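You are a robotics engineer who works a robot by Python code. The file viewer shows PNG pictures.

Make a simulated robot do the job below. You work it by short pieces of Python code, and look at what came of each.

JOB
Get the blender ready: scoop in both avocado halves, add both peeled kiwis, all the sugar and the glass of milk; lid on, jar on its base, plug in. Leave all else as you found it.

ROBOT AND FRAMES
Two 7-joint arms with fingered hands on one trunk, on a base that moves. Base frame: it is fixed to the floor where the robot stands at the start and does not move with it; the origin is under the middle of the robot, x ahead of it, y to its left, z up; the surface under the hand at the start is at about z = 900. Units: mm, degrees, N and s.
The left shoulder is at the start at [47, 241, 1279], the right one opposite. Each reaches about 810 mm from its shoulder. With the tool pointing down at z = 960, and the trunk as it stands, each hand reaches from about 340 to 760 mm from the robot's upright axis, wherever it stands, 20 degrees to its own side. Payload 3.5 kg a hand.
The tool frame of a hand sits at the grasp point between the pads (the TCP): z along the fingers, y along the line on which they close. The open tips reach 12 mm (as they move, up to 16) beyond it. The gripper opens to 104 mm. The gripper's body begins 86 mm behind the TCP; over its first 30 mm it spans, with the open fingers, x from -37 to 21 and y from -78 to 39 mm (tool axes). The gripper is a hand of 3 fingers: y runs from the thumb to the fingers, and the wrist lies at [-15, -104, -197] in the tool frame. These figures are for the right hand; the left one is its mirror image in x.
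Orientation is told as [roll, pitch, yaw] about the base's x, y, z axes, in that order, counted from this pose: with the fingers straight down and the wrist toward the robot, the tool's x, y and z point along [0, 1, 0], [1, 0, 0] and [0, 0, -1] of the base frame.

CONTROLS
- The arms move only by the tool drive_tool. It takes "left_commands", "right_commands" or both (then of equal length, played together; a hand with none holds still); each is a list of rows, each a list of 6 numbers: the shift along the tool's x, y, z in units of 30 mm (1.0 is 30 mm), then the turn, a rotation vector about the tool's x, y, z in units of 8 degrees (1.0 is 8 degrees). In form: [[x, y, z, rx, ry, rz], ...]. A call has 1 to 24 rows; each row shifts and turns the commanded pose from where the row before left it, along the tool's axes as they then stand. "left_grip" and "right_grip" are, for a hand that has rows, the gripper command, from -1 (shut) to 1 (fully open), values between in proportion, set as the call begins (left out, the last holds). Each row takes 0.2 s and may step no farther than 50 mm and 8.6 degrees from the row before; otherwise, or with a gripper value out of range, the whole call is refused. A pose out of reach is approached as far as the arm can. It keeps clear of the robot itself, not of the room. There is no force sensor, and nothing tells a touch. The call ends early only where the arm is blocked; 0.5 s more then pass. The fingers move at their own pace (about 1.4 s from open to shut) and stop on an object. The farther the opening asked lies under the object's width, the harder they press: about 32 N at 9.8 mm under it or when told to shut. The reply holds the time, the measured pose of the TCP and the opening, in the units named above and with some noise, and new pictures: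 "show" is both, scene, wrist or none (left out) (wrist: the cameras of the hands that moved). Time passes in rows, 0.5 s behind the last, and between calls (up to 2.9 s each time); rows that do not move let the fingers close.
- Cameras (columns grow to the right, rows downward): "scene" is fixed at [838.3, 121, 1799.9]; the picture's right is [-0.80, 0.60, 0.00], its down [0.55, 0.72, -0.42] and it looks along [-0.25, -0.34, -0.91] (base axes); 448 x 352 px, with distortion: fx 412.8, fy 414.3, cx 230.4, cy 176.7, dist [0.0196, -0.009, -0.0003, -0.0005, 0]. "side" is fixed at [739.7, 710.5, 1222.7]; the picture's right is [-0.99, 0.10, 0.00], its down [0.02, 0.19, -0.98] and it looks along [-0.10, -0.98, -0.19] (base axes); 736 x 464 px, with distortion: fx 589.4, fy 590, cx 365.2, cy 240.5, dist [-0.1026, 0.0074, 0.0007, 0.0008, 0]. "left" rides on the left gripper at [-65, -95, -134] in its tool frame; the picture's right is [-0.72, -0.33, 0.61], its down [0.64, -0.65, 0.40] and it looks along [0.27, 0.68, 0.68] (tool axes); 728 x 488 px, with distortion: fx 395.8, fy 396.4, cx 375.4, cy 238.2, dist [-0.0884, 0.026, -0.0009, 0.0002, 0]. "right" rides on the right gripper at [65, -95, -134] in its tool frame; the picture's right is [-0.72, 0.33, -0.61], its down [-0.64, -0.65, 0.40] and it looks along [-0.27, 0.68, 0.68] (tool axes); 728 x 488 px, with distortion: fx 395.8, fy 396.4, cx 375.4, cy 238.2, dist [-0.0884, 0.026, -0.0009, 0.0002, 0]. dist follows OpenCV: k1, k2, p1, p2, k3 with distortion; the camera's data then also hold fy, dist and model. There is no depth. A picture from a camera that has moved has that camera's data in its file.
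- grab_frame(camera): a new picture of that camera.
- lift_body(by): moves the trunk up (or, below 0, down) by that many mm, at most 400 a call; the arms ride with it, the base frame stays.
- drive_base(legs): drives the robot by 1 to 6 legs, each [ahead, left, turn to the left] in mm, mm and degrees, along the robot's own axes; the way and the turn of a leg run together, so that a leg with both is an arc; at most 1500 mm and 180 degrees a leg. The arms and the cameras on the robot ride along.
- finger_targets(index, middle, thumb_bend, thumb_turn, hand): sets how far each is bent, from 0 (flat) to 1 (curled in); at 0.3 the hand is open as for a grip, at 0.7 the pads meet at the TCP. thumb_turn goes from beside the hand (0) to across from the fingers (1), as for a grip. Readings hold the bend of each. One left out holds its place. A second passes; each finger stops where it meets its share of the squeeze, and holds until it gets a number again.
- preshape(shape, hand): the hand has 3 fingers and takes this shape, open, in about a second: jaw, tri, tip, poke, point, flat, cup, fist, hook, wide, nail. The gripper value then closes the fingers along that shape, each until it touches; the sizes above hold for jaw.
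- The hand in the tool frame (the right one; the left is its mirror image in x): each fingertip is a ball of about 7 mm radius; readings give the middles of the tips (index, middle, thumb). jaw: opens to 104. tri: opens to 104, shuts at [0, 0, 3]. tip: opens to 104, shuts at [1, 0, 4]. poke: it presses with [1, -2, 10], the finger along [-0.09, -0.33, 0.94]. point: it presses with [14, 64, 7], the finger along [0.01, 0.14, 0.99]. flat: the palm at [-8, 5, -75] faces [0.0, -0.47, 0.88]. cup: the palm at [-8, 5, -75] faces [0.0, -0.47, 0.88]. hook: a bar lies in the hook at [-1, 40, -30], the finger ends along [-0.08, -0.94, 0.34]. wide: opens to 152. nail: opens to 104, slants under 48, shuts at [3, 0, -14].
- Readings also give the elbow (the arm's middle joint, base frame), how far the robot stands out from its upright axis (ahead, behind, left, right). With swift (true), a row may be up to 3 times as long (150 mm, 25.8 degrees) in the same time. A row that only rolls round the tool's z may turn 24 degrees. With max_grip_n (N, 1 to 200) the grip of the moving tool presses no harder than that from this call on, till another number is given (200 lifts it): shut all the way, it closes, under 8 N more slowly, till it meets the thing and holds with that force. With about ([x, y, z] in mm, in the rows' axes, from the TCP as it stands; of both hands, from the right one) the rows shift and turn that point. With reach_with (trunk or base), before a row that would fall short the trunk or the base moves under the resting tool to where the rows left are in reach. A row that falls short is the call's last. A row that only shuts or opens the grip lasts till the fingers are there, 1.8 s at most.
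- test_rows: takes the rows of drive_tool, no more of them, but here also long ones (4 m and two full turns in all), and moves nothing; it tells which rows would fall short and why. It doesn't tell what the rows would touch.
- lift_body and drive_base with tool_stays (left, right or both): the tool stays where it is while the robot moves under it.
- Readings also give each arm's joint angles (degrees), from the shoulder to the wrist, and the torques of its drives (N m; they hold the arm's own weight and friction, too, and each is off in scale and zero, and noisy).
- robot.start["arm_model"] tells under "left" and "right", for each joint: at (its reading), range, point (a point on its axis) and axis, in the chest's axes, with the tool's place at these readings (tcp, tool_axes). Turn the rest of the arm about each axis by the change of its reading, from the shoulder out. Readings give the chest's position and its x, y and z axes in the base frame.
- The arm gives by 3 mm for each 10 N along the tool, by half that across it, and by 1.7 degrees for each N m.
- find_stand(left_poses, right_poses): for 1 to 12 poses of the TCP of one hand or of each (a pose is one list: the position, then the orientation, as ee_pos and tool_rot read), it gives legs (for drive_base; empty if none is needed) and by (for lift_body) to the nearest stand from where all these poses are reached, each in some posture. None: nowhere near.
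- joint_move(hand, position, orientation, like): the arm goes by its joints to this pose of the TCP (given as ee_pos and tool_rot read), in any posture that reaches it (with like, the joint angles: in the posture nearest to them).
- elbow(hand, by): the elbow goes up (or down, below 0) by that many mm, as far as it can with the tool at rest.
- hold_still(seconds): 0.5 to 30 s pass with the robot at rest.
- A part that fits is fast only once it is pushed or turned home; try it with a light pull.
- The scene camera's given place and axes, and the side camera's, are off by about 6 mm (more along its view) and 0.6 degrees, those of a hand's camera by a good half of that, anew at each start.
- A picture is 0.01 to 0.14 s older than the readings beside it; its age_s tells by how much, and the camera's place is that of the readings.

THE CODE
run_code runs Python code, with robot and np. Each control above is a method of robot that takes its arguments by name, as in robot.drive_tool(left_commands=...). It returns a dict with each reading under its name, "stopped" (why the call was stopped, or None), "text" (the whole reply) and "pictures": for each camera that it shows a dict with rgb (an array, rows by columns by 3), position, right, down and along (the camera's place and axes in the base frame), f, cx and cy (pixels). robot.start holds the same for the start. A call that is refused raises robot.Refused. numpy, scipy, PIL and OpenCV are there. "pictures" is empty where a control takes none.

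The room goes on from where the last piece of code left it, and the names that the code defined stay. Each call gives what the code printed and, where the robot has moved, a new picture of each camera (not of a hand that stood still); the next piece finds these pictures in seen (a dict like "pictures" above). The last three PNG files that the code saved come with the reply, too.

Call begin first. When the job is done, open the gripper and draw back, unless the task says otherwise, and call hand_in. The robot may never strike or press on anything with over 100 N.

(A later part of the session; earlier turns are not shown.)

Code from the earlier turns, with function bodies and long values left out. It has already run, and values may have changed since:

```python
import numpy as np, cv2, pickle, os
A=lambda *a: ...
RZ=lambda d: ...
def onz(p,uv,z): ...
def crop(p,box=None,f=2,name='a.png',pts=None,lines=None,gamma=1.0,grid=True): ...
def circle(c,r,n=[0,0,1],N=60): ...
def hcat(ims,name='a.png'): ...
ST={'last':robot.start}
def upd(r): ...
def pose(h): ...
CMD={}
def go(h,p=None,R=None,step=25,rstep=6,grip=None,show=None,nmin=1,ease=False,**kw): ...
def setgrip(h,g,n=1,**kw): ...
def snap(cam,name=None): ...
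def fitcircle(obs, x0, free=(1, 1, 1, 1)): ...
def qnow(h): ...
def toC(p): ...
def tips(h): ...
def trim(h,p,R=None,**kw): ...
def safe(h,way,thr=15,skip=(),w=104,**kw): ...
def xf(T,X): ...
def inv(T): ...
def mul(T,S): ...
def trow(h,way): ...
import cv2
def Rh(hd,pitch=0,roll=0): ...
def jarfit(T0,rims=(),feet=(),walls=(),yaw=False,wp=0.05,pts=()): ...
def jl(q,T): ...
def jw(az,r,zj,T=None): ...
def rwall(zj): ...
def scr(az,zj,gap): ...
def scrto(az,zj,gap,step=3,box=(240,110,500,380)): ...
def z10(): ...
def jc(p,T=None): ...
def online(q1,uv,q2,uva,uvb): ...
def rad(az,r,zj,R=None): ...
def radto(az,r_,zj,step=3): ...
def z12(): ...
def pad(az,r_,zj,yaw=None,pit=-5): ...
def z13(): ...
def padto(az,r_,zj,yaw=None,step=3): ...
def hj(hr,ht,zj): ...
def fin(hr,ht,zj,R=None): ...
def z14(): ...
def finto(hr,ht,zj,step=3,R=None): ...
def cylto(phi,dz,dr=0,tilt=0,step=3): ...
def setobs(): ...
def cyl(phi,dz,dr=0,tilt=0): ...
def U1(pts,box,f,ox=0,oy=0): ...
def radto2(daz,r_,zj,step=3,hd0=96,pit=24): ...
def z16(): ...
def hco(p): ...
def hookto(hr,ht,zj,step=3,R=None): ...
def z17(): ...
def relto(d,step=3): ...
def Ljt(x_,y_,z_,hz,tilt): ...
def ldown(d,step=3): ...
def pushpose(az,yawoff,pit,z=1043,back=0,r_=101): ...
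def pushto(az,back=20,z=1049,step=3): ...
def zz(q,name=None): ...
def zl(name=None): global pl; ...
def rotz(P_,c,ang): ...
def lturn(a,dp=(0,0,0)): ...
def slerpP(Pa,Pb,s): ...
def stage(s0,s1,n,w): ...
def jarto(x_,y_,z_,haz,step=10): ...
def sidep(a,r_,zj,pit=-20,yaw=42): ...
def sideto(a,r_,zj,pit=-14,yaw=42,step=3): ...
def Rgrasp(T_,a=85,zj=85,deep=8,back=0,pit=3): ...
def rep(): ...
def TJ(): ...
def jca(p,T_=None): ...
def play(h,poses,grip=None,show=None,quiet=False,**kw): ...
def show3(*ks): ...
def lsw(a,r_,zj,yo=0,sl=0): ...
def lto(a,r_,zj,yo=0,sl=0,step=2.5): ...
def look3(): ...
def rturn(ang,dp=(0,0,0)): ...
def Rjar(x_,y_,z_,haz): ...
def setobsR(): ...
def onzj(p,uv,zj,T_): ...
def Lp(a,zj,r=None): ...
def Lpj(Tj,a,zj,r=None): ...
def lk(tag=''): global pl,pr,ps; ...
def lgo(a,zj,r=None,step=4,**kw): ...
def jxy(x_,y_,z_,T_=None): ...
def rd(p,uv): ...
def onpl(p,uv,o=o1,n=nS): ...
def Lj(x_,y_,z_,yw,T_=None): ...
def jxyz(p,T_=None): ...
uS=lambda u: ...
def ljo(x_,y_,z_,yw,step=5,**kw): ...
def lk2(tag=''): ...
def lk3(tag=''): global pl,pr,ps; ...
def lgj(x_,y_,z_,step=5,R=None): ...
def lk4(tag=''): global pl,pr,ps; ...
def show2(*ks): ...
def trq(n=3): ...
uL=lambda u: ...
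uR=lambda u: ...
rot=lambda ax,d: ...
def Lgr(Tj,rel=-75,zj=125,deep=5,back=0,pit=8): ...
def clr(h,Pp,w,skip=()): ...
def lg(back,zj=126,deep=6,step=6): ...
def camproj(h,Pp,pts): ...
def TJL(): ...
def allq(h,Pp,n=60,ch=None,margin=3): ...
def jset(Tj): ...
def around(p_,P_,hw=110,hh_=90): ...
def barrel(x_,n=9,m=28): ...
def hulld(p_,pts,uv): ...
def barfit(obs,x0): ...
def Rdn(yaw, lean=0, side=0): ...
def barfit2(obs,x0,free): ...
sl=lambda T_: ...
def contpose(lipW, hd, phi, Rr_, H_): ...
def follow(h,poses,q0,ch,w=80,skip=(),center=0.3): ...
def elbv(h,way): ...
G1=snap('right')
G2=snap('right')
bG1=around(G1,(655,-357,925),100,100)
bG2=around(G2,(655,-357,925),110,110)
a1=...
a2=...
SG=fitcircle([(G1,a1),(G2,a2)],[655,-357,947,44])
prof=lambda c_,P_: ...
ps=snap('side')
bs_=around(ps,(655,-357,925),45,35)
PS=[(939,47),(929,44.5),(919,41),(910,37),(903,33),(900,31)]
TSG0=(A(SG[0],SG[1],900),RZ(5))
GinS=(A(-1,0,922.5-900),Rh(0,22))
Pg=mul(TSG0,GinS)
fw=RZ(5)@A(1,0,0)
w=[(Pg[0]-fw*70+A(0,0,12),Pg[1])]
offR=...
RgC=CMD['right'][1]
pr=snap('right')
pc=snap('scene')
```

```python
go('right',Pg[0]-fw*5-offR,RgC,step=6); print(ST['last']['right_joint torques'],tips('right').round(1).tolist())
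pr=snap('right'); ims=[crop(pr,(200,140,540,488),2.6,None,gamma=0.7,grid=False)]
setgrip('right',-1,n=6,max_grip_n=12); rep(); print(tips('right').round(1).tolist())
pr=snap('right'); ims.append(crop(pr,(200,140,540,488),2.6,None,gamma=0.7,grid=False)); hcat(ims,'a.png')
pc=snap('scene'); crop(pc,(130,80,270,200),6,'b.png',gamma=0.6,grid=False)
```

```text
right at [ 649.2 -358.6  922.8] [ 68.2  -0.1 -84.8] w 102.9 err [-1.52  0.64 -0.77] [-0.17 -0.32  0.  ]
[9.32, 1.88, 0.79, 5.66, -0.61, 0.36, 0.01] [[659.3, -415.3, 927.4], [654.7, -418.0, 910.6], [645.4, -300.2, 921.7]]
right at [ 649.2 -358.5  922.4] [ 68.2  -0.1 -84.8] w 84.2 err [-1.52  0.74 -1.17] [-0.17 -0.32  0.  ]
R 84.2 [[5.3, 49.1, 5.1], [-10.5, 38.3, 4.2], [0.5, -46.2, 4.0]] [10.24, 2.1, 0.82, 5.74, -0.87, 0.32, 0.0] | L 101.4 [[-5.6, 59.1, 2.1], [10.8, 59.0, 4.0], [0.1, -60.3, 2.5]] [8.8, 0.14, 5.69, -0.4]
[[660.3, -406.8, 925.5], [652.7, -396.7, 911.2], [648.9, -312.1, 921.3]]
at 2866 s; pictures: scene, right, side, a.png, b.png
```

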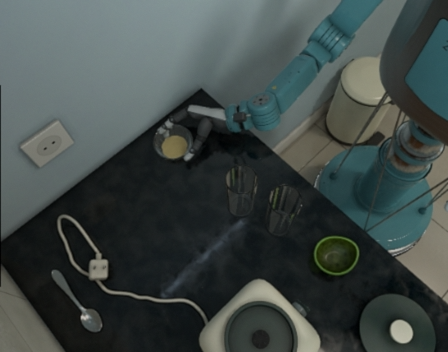

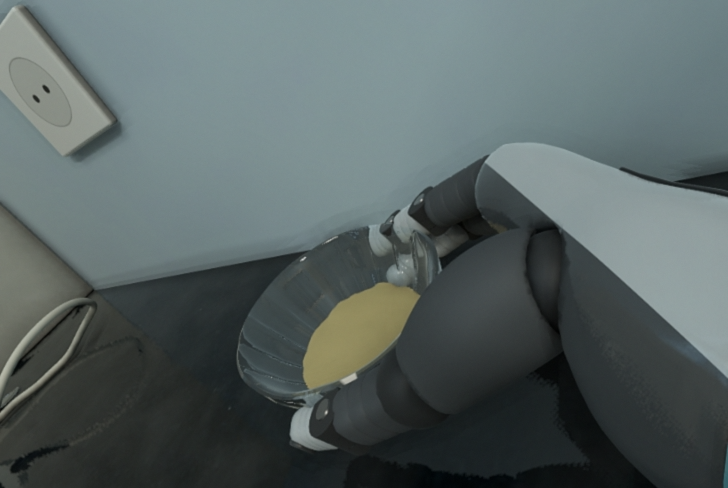

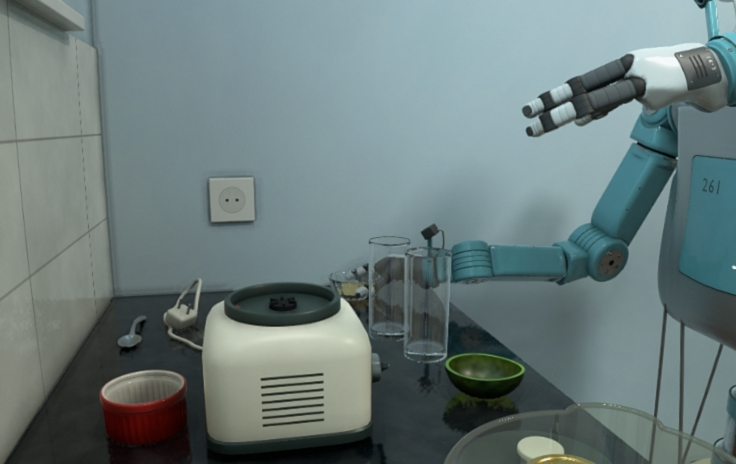

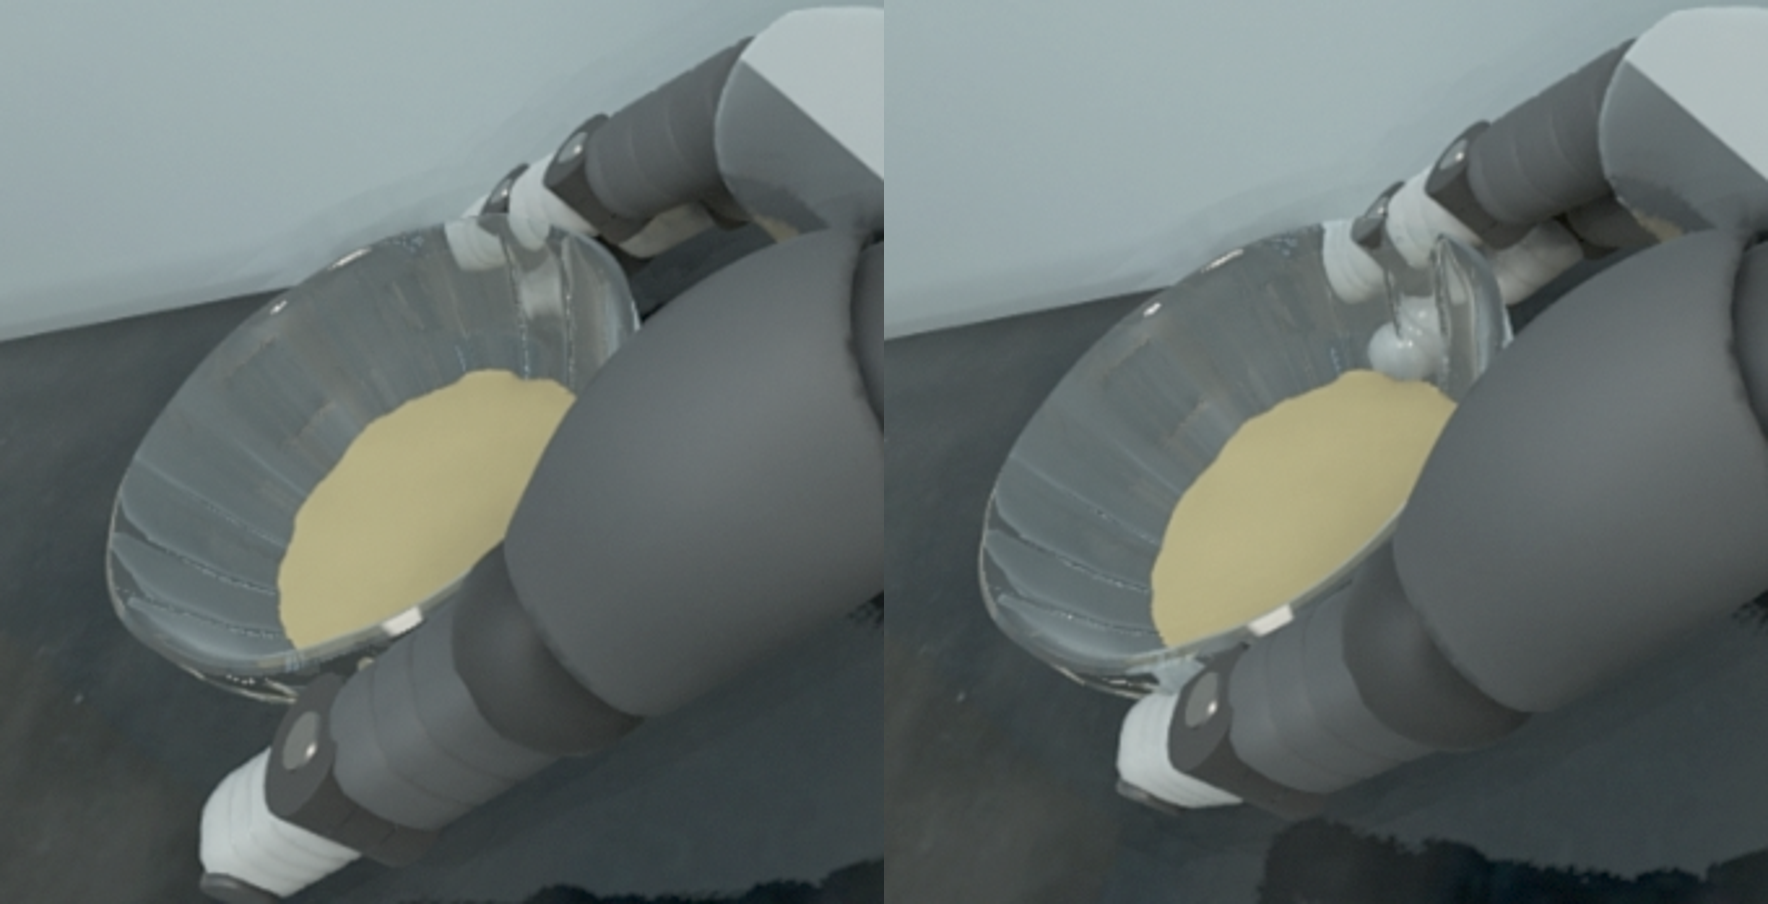

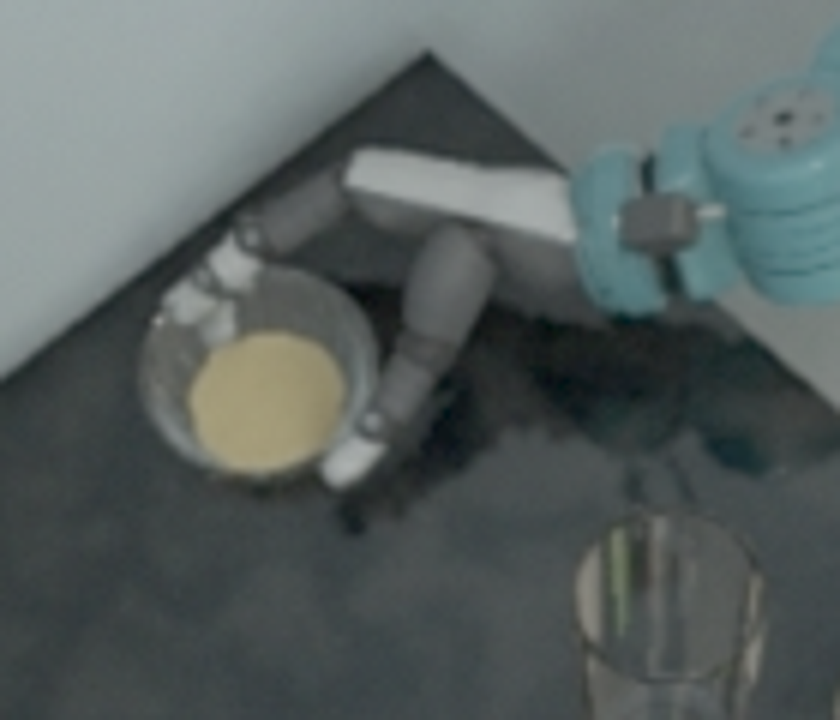

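```python
PSG=CMD['right']; PSGm=pose('right')
go('right',PSG[0]+A(0,0,15),RgC,step=4); rep()
pr=snap('right'); ims=[crop(pr,(200,140,540,488),2.6,None,gamma=0.7,grid=False)]
upd(robot.hold_still(seconds=3)); rep()
pr=snap('right'); ims.append(crop(pr,(200,140,540,488),2.6,None,gamma=0.7,grid=False)); hcat(ims,'a.png')
ps=snap('side'); crop(ps,around(ps,(640,-357,935),60,40),8,'b.png',gamma=0.8,grid=False)
```

```text
right at [ 650.9 -358.7  938. ] [ 68.1  -0.1 -84.9] w 83.5 err [ 0.18  0.54 -0.57] [-0.18 -0.22 -0.1 ]
R 83.5 [[4.8, 48.3, 5.4], [-10.5, 38.3, 4.2], [-1.5, -47.0, 3.8]] [10.31, 2.47, 1.17, 5.85, -0.86, 0.49, 0.04] | L 101.4 [[-5.6, 59.1, 2.1], [10.8, 59.0, 4.0], [0.1, -60.3, 2.5]] [8.82, -0.08, 5.87, -0.25]
R 82.9 [[5.1, 49.2, 5.0], [-11.2, 38.6, 4.2], [-0.1, -45.9, 4.2]] [10.52, 2.56, 1.29, 6.03, -0.86, 0.49, 0.02] | L 101.4 [[-5.6, 59.1, 2.1], [10.8, 59.0, 4.0], [0.1, -60.3, 2.5]] [8.72, 0.01, 5.61, -0.38]
at 2870 s; pictures: scene, right, side, a.png, b.png
```

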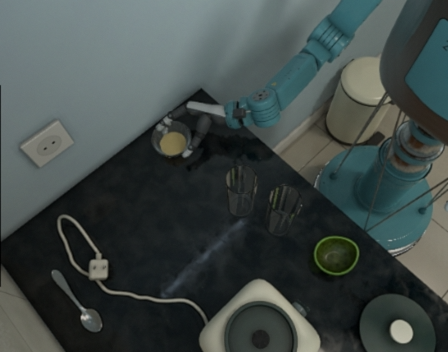

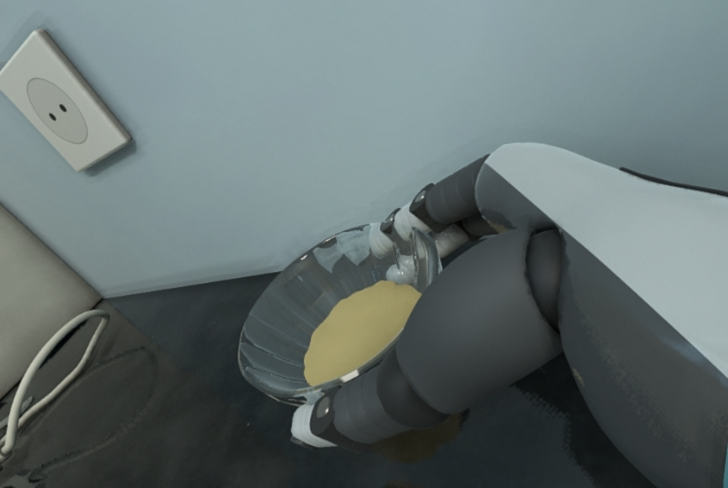

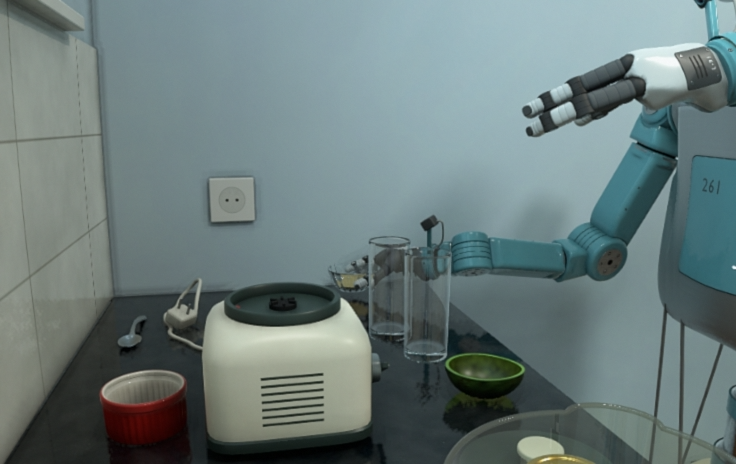

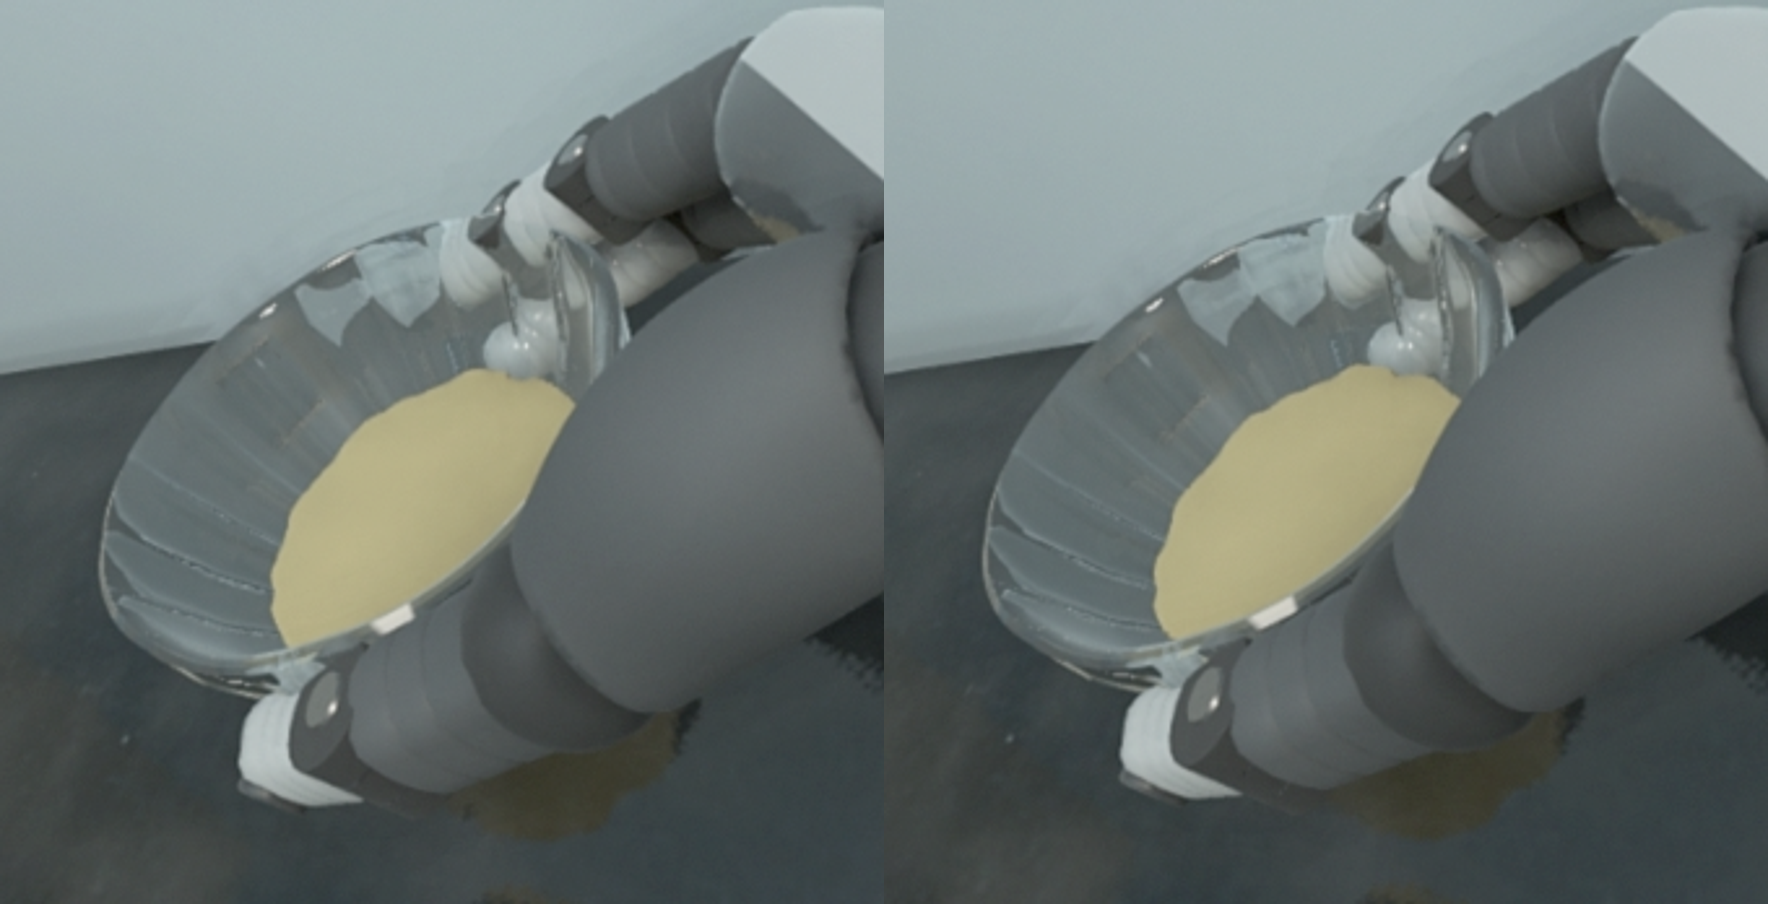

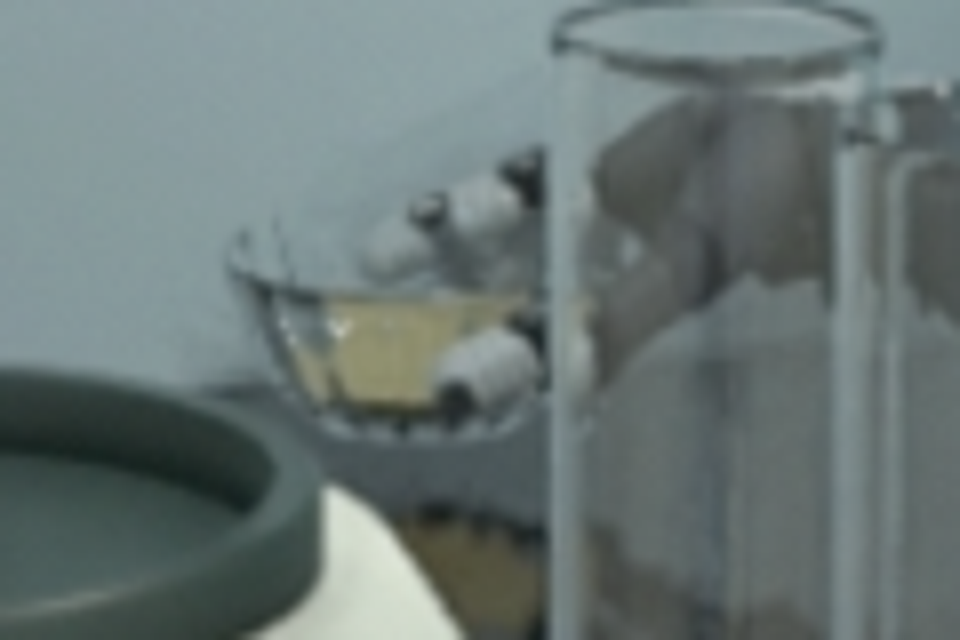

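```python
def sugarmask(p_):
    im=p_['rgb'].astype(int); m=(im[...,0]-im[...,2]>35)&(im[...,0]>120); m[:,:200]=0; m[:250]=0
    ys,xs=np.nonzero(m); 
    return m.sum(),round(xs.mean(),1),round(ys.mean(),1),xs.min(),ys.min(),ys.max()
PP=[snap('right')]; print(ST['last'].get('time'),sugarmask(PP[-1]))
for i in range(2):
    upd(robot.hold_still(seconds=2.5)); PP.append(snap('right')); print(ST['last'].get('time'),sugarmask(PP[-1])); rep()
hcat([crop(p_,(225,210,450,440),2.8,None,gamma=0.7,grid=False) for p_ in PP],'a.png')
def shift(a,b,box):
    f=lambda p_: cv2.cvtColor(p_['rgb'],cv2.COLOR_RGB2GRAY).astype(np.float32)[box[1]:box[3],box[0]:box[2]]
    M=np.eye(2,3,dtype=np.float32)
    try: cv2.findTransformECC(f(a),f(b),M,cv2.MOTION_TRANSLATION,(3,100,1e-5))
    except Exception as e: return None
    return M[:,2].round(2)
for box in [(232,320,275,400),(335,365,365,385),(315,225,350,250),(285,400,335,452)]: print(box,shift(PP[0],PP[1],box),shift(PP[0],PP[2],box))
```

```text
None (np.int64(6562), np.float64(357.7), np.float64(329.8), np.int64(305), np.int64(281), np.int64(384))
None (np.int64(6694), np.float64(358.2), np.float64(330.3), np.int64(305), np.int64(281), np.int64(386))
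R 83.2 [[5.1, 49.2, 5.0], [-11.2, 38.6, 4.2], [-1.2, -45.9, 4.5]] [10.37, 2.27, 0.79, 5.82, -0.89, 0.54, 0.02] | L 101.4 [[-5.6, 59.1, 2.1], [10.8, 59.0, 4.0], [0.1, -60.3, 2.5]] [8.84, -0.06, 5.85, -0.55]
None (np.int64(6699), np.float64(358.3), np.float64(330.2), np.int64(305), np.int64(281), np.int64(385))
R 83.2 [[5.1, 49.2, 5.0], [-11.2, 38.6, 4.2], [-1.2, -45.9, 4.5]] [10.2, 2.58, 0.96, 5.82, -0.87, 0.48, 0.0] | L 101.4 [[-5.6, 59.1, 2.1], [10.8, 59.0, 4.0], [0.1, -60.3, 2.5]] [8.73, -0.08, 5.78, -0.27]
(232, 320, 275, 400) [0.66 0.66] [0.67 0.65]
(335, 365, 365, 385) [1.56 0.55] [1.67 0.43]
(315, 225, 350, 250) [0.13 0.45] [0.1 0.4]
(285, 400, 335, 452) [1.31 0.65] [1.38 0.65]
at 2875 s; pictures: scene, side, a.png
```

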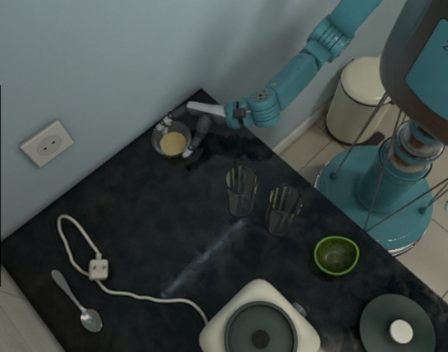

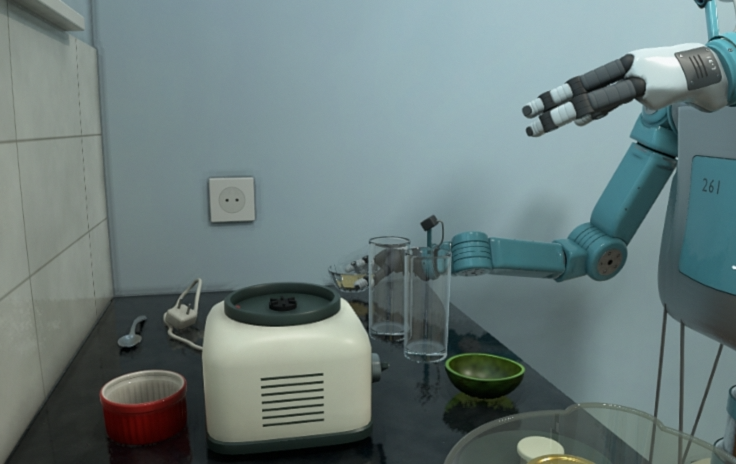

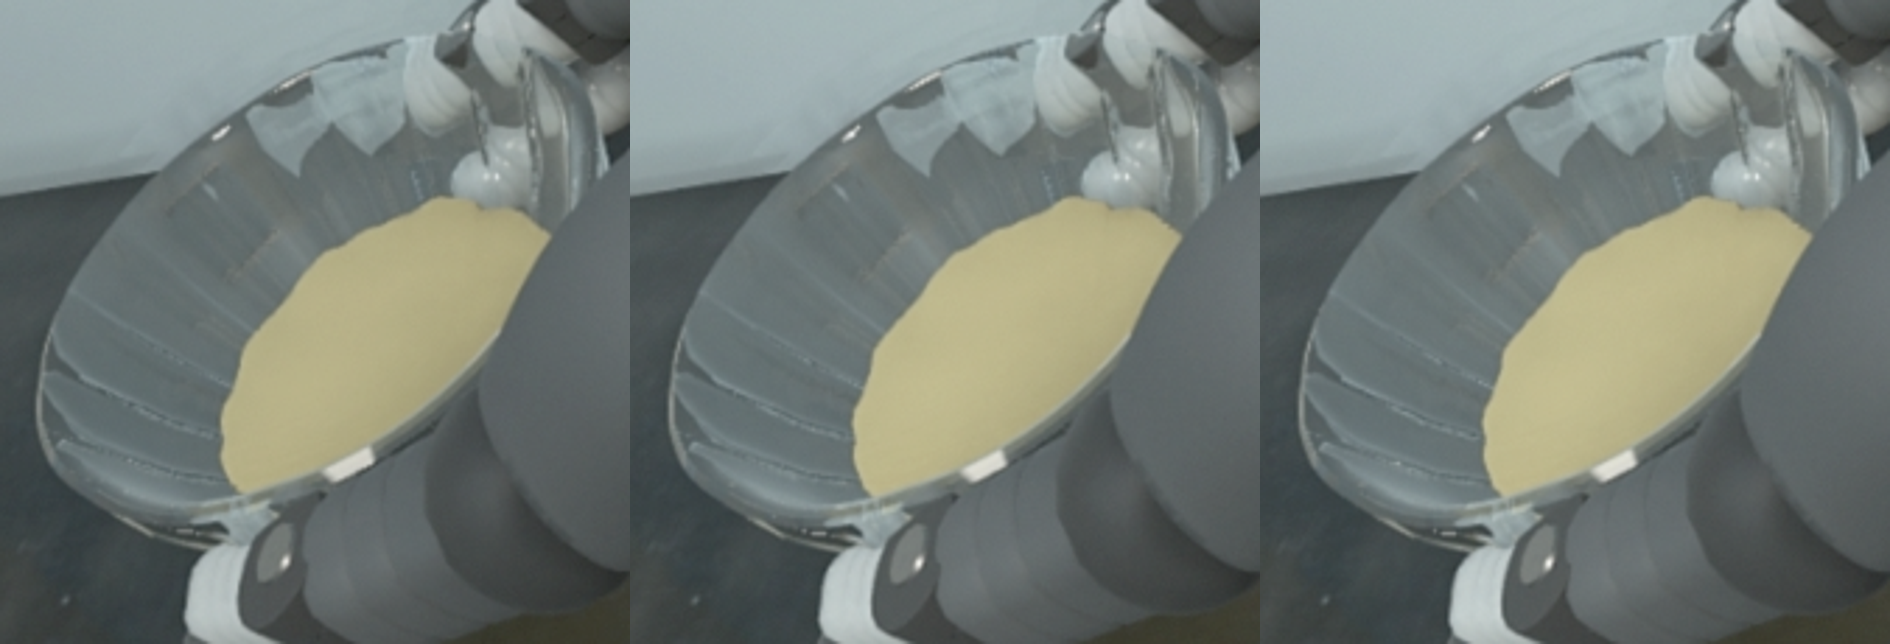

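```python
BinR=mul(inv(PSGm),(A(655.5,-357.5,900),RZ(5))); print(BinR)
def Rbowl(p_,hd): return mul((A(p_),RZ(hd)),inv(BinR))
w=[Rbowl((650,-345,1000),5),Rbowl((630,-300,1120),15),Rbowl((610,-230,1150),28)]
print(elbv('right',w)); tx=trow('right',w); print(tx)
safe('right',w,w=84,thr=12,skip=('sugar',),step=14,rstep=3,ease=True); rep(); print(qnow('right').round(),toC(A(ST['last']['right_elbow'])))
pr=snap('right'); print(sugarmask(pr))
```

```text
(array([-18.43,  -0.46,  14.23]), array([[ 0.37,  0.  ,  0.93],
       [ 0.  , -1.  ,  0.  ],
       [ 0.93,  0.  , -0.37]]))
([-362, -362, -362, -365, -367, -369, -370, -371, -369, -367, -363], array([ 35.,  14., -15., 124., -14., -85., 103.]))
every row is in reach
right fingertips at the last pose, as now bent (base frame): [[634.0, -273.0, 1175.0], [622.0, -267.0, 1159.0], [586.0, -191.0, 1169.0]]
right at [ 604.4 -233.7 1171.5] [ 68.1  -0.3 -61.7] w 74.8 err [-0.19 -0.32 -0.9 ] [-0.22 -0.01  0.1 ]
R 74.8 [[5.7, 45.9, 3.8], [-11.1, 38.2, 5.0], [-0.2, -44.1, 3.6]] [10.66, 1.86, 0.93, 4.49, -0.45, 1.02, 0.01] | L 101.4 [[-5.6, 59.1, 2.1], [10.8, 59.0, 4.0], [0.1, -60.3, 2.5]] [8.96, -0.06, 5.85, -0.55]
[ 34.  14. -16. 124. -14. -85. 104.] [ 199.04 -362.02 1010.7 ]
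(np.int64(7537), np.float64(357.7), np.float64(328.7), np.int64(302), np.int64(278), np.int64(384))
at 2883 s; pictures: scene, right, side
```

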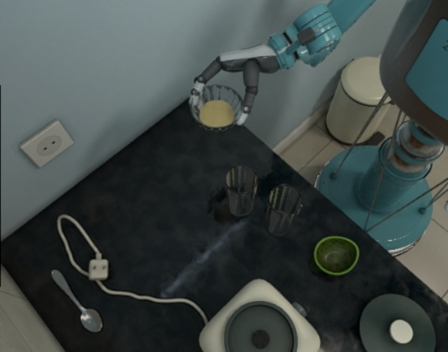

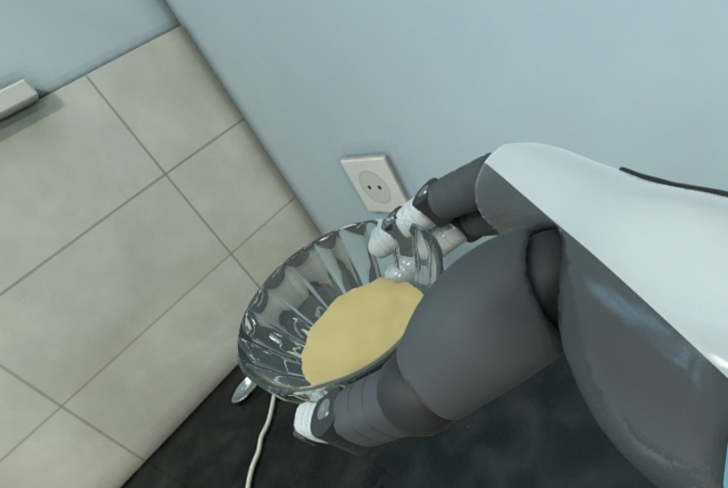

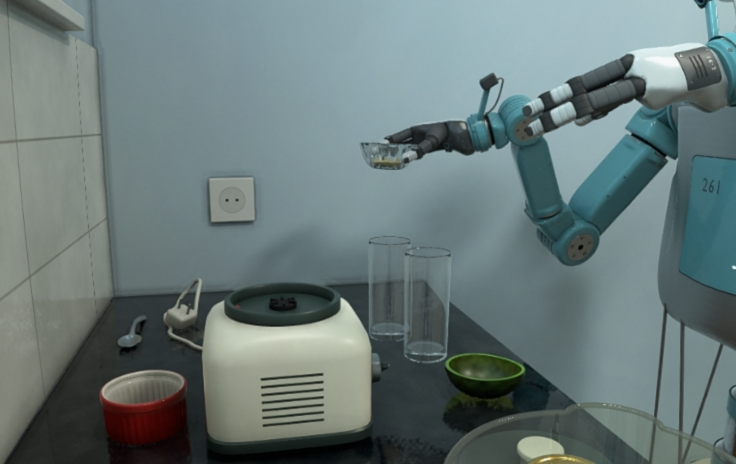

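```python
Tb_=mul(pose('right'),BinR)
bl_=lambda T_: [xf(T_,circle(A(0,0,z_-900),r_)) for z_,r_ in (PS[0],PS[-1])]
ps=snap('side'); pc=snap('scene')
hcat([crop(ps,around(ps,Tb_[0]+A(0,0,20),50,35),9,None,gamma=0.8,grid=False),crop(pc,around(pc,Tb_[0]+A(0,0,20),45,40),8,None,gamma=0.7,grid=False)],'a.png')
hcat([crop(p_,(225,200,470,460),3.4,None,gamma=0.7,grid=False) for p_ in (PP[2],pr)],'b.png')
print({k:v for k,v in ST['last'].items() if 'bend' in k or 'finger' in k})
```

```text
{'left_bend': [0.31, 0.3, 0.3, 0.97], 'left_fingertips': [[-5.6, 59.1, 2.1], [10.8, 59.0, 4.0], [0.1, -60.3, 2.5]], 'right_bend': [0.4, 0.46, 0.4, 0.99], 'right_fingertips': [[5.7, 45.9, 3.8], [-11.1, 38.2, 5.0], [-0.2, -44.1, 3.6]]}
at 2883 s; pictures: a.png, b.png
```

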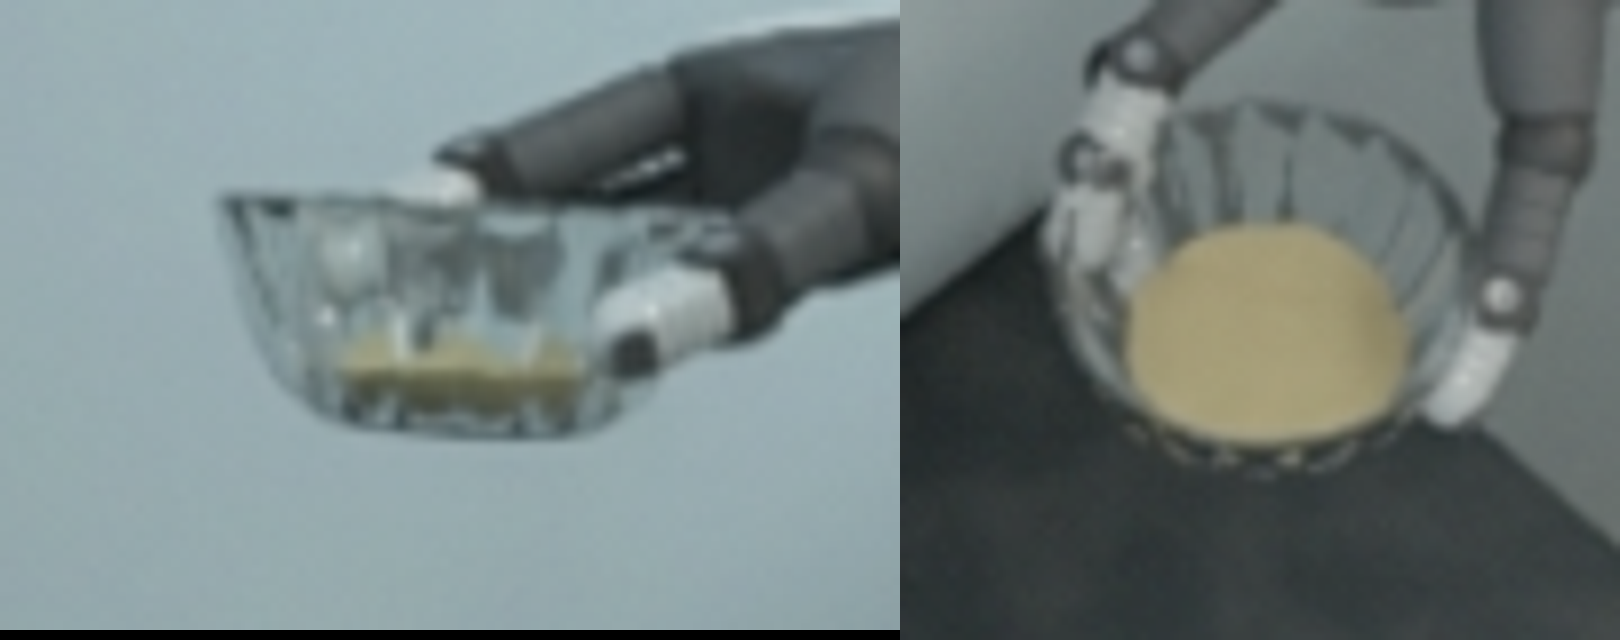

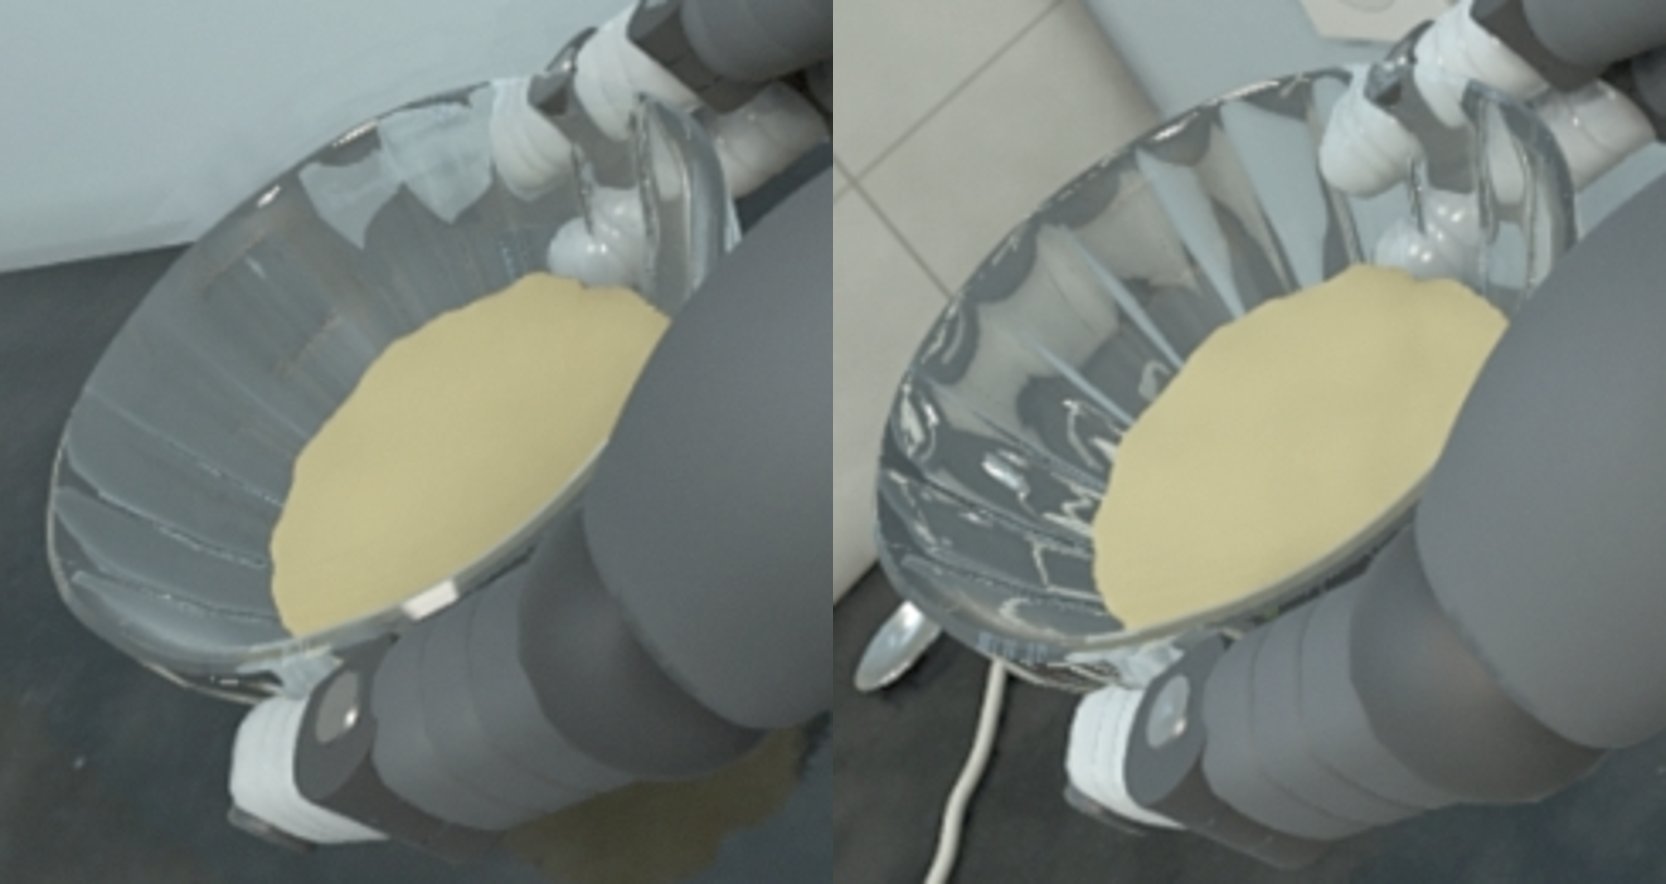

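```python
w=[Rbowl((630,-300,1120),15),Rbowl((650,-345,1000),5),(PSG[0]+A(0,0,12),PSG[1])]
safe('right',w,w=84,thr=12,skip=('sugar',),step=14,rstep=3,ease=True); rep()
for dz in (5,2,0,-1.5):
    go('right',PSG[0]+A(0,0,dz),PSG[1],step=3); print(dz,ST['last']['right_joint torques'],ST['last']['right_bend'])
setgrip('right',-1,n=2,max_grip_n=4); rep()
setgrip('right',1,n=4); rep()
pr=snap('right'); crop(pr,(200,140,540,488),2.8,'a.png',gamma=0.7,lines=prof(SG,PS),grid=False)
```

```text
right at [ 651.6 -360.9  935.4] [ 68.2  -0.1 -84.8] w 76.5 err [ 0.88 -1.66 -0.17] [-0.17 -0.32  0.  ]
R 76.5 [[5.7, 45.9, 3.8], [-11.1, 38.2, 5.0], [-1.5, -44.2, 4.2]] [9.72, 2.25, 0.68, 6.59, -0.88, 0.4, 0.02] | L 101.4 [[-5.6, 59.1, 2.1], [10.8, 59.0, 4.0], [0.1, -60.3, 2.5]] [8.95, 0.13, 5.77, -0.49]
right at [ 650.  -359.4  927. ] [ 68.1  -0.1 -84.8] w 76.5 err [-0.72 -0.16 -1.57] [-0.18 -0.22  0.  ]
5 [10.88, 1.85, 0.87, 5.79, -0.95, 0.49, 0.05] [0.4, 0.46, 0.39, 0.99]
right at [ 650.1 -359.3  926.6] [ 68.1  -0.1 -84.8] w 76.5 err [-0.62 -0.06  1.03] [-0.18 -0.22  0.  ]
2 [10.0, 2.79, 0.94, 5.85, -0.78, 0.43, -0.03] [0.4, 0.46, 0.39, 0.99]
right at [ 649.9 -358.9  923.3] [ 68.1  -0.1 -84.8] w 76.5 err [-0.82  0.34 -0.27] [-0.18 -0.22  0.  ]
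0 [10.25, 1.8, 0.9, 5.96, -0.92, 0.49, 0.07] [0.4, 0.46, 0.39, 0.99]
right at [ 649.7 -360.8  921.6] [ 68.1  -0.1 -84.8] w 75.6 err [-1.02 -1.56 -0.47] [-0.18 -0.22  0.  ]
-1.5 [10.24, 2.12, 1.09, 5.55, -0.94, 0.51, 0.05] [0.4, 0.47, 0.39, 0.99]
right at [ 649.7 -360.7  921.7] [ 68.1  -0.1 -84.8] w 75.6 err [-1.02 -1.46 -0.37] [-0.18 -0.22  0.  ]
R 75.6 [[6.5, 48.3, 4.6], [-11.4, 36.2, 4.2], [0.0, -44.4, 3.3]] [10.46, 2.74, 0.89, 5.7, -0.87, 0.43, 0.04] | L 101.4 [[-5.6, 59.1, 2.1], [10.8, 59.0, 4.0], [0.1, -60.3, 2.5]] [8.88, -0.1, 5.83, -0.5]
right at [ 649.5 -360.8  922. ] [ 68.1  -0.1 -84.8] w 94.3 err [-1.22 -1.56 -0.07] [-0.18 -0.22  0.  ]
R 94.3 [[6.2, 58.1, 2.0], [-10.6, 58.9, 4.3], [0.3, -58.8, 1.7]] [9.37, 2.43, 1.09, 5.54, -0.68, 0.33, 0.01] | L 101.4 [[-5.6, 59.1, 2.1], [10.8, 59.0, 4.0], [0.1, -60.3, 2.5]] [8.76, 0.08, 5.93, -0.45]
at 2902 s; pictures: scene, right, side, a.png
```

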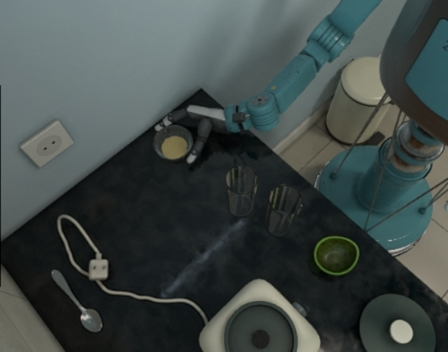

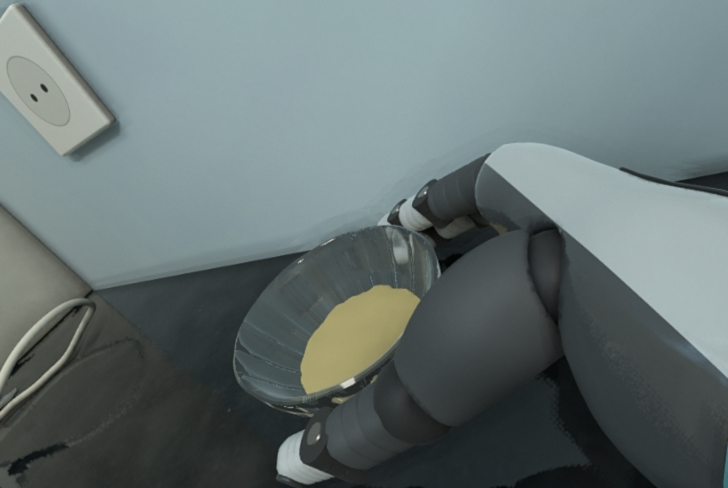

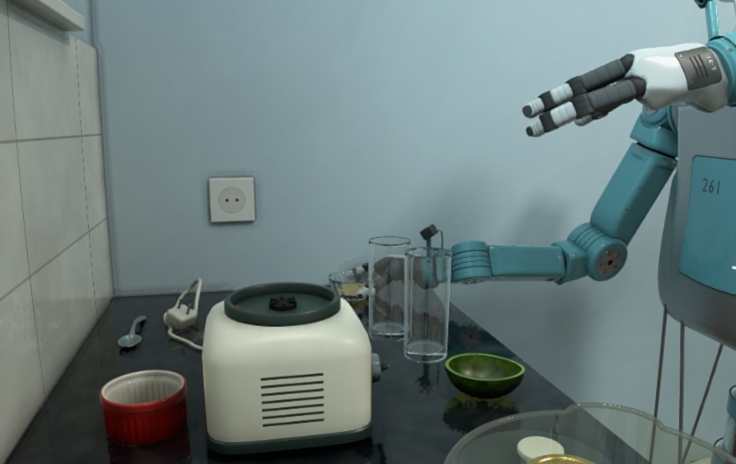

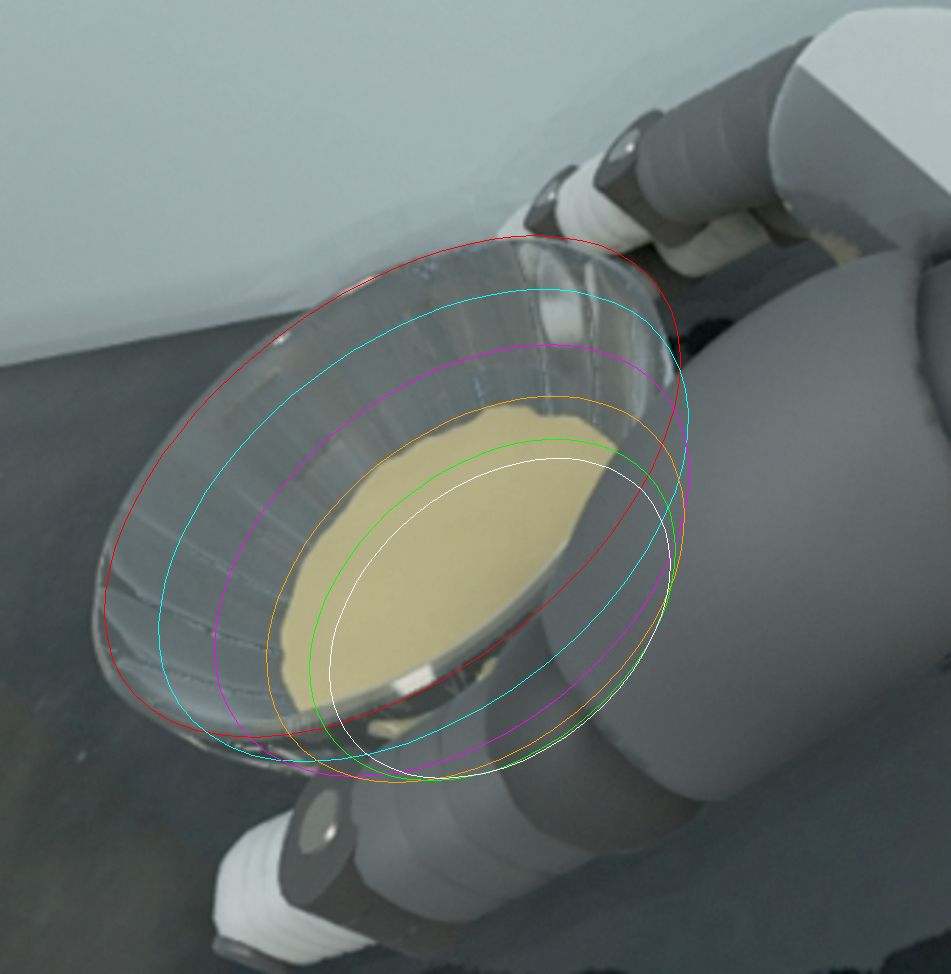

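```python
Rg=Rh(5,18); pg=A(653.5,-358.6,927); offR=A(-0.8,-0.6,-0.4)
go('right',pg-offR,Rg,step=3,grip=1); rep()
pr=snap('right'); ims=[crop(pr,(220,180,470,470),2.4,None,gamma=0.7,grid=False)]
setgrip('right',-1,n=8,max_grip_n=12); upd(robot.hold_still(seconds=2)); rep(); PSG=CMD['right']; PSGm=pose('right')
PP=[snap('right')]; ims.append(crop(PP[-1],(220,180,470,470),2.4,None,gamma=0.7,grid=False))
for dz in (-1.5,-3):
    go('right',PSG[0]+A(0,0,dz),Rg,step=3); rep()
PP.append(snap('right'))
go('right',PSG[0]+A(0,0,10),Rg,step=3); upd(robot.hold_still(seconds=1)); rep()
PP.append(snap('right')); ims.append(crop(PP[-1],(220,180,470,470),2.4,None,gamma=0.7,grid=False))
hcat(ims,'a.png'); print([sugarmask(p_) for p_ in PP])
```

```text
right at [ 655.1 -358.3  926.8] [ 71.8  -0.3 -85. ] w 94.3 err [ 0.8 -0.3 -0.6] [-0.32  0.17 -0.  ]
R 94.3 [[6.2, 58.1, 2.0], [-10.6, 58.9, 4.3], [0.3, -58.8, 1.7]] [9.26, 2.65, 0.48, 5.4, -0.82, 0.32, 0.03] | L 101.4 [[-5.6, 59.1, 2.1], [10.8, 59.0, 4.0], [0.1, -60.3, 2.5]] [8.81, 0.06, 5.88, -0.35]
right at [ 655.1 -358.1  926.7] [ 71.8  -0.2 -85. ] w 77.4 err [ 0.8 -0.1 -0.7] [-0.22  0.18 -0.  ]
R 77.3 [[5.8, 45.8, 3.8], [-10.8, 39.5, 4.1], [-0.9, -47.7, 2.9]] [10.22, 2.33, 0.82, 5.77, -0.87, 0.3, 0.03] | L 101.4 [[-5.6, 59.1, 2.1], [10.8, 59.0, 4.0], [0.1, -60.3, 2.5]] [8.92, -0.09, 5.92, -0.32]
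right at [ 654.3 -359.   927.4] [ 72.   -0.3 -85. ] w 77.3 err [ 0.  -1.   1.5] [-0.3  -0.03 -0.  ]
R 77.3 [[5.8, 45.8, 3.8], [-10.8, 39.5, 4.1], [1.4, -48.2, 3.0]] [9.68, 1.71, 0.62, 5.63, -0.76, 0.48, 0.01] | L 101.4 [[-5.6, 59.1, 2.1], [10.8, 59.0, 4.0], [0.1, -60.3, 2.5]] [8.7, -0.42, 5.79, -0.5]
right at [ 654.3 -358.6  925.7] [ 72.1  -0.3 -85. ] w 77.2 err [ 0.  -0.6  1.3] [-0.29 -0.13  0.  ]
R 77.2 [[7.2, 46.1, 4.0], [-10.8, 39.5, 4.1], [1.4, -48.2, 3.0]] [7.63, 1.47, 0.19, 4.34, -0.43, 0.24, -0.08] | L 101.4 [[-5.6, 59.1, 2.1], [10.8, 59.0, 4.0], [0.1, -60.3, 2.5]] [8.58, -0.15, 5.68, -0.46]
right at [ 653.5 -359.1  936.4] [ 71.9  -0.4 -85. ] w 77.2 err [-0.8 -1.1 -1. ] [-0.41  0.06 -0.  ]
R 77.2 [[6.4, 45.7, 3.6], [-10.8, 39.5, 4.1], [1.4, -48.2, 3.0]] [10.28, 2.35, 0.91, 5.82, -0.87, 0.4, 0.0] | L 101.4 [[-5.6, 59.1, 2.1], [10.8, 59.0, 4.0], [0.1, -60.3, 2.5]] [8.81, 0.2, 5.86, -0.47]
[(np.int64(5916), np.float64(365.8), np.float64(337.3), np.int64(317), np.int64(287), np.int64(393)), (np.int64(5760), np.float64(365.0), np.float64(335.4), np.int64(316), np.int64(287), np.int64(390)), (np.int64(5824), np.float64(365.5), np.float64(336.0), np.int64(317), np.int64(287), np.int64(391))]
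at 2912 s; pictures: scene, right, side, a.png
```

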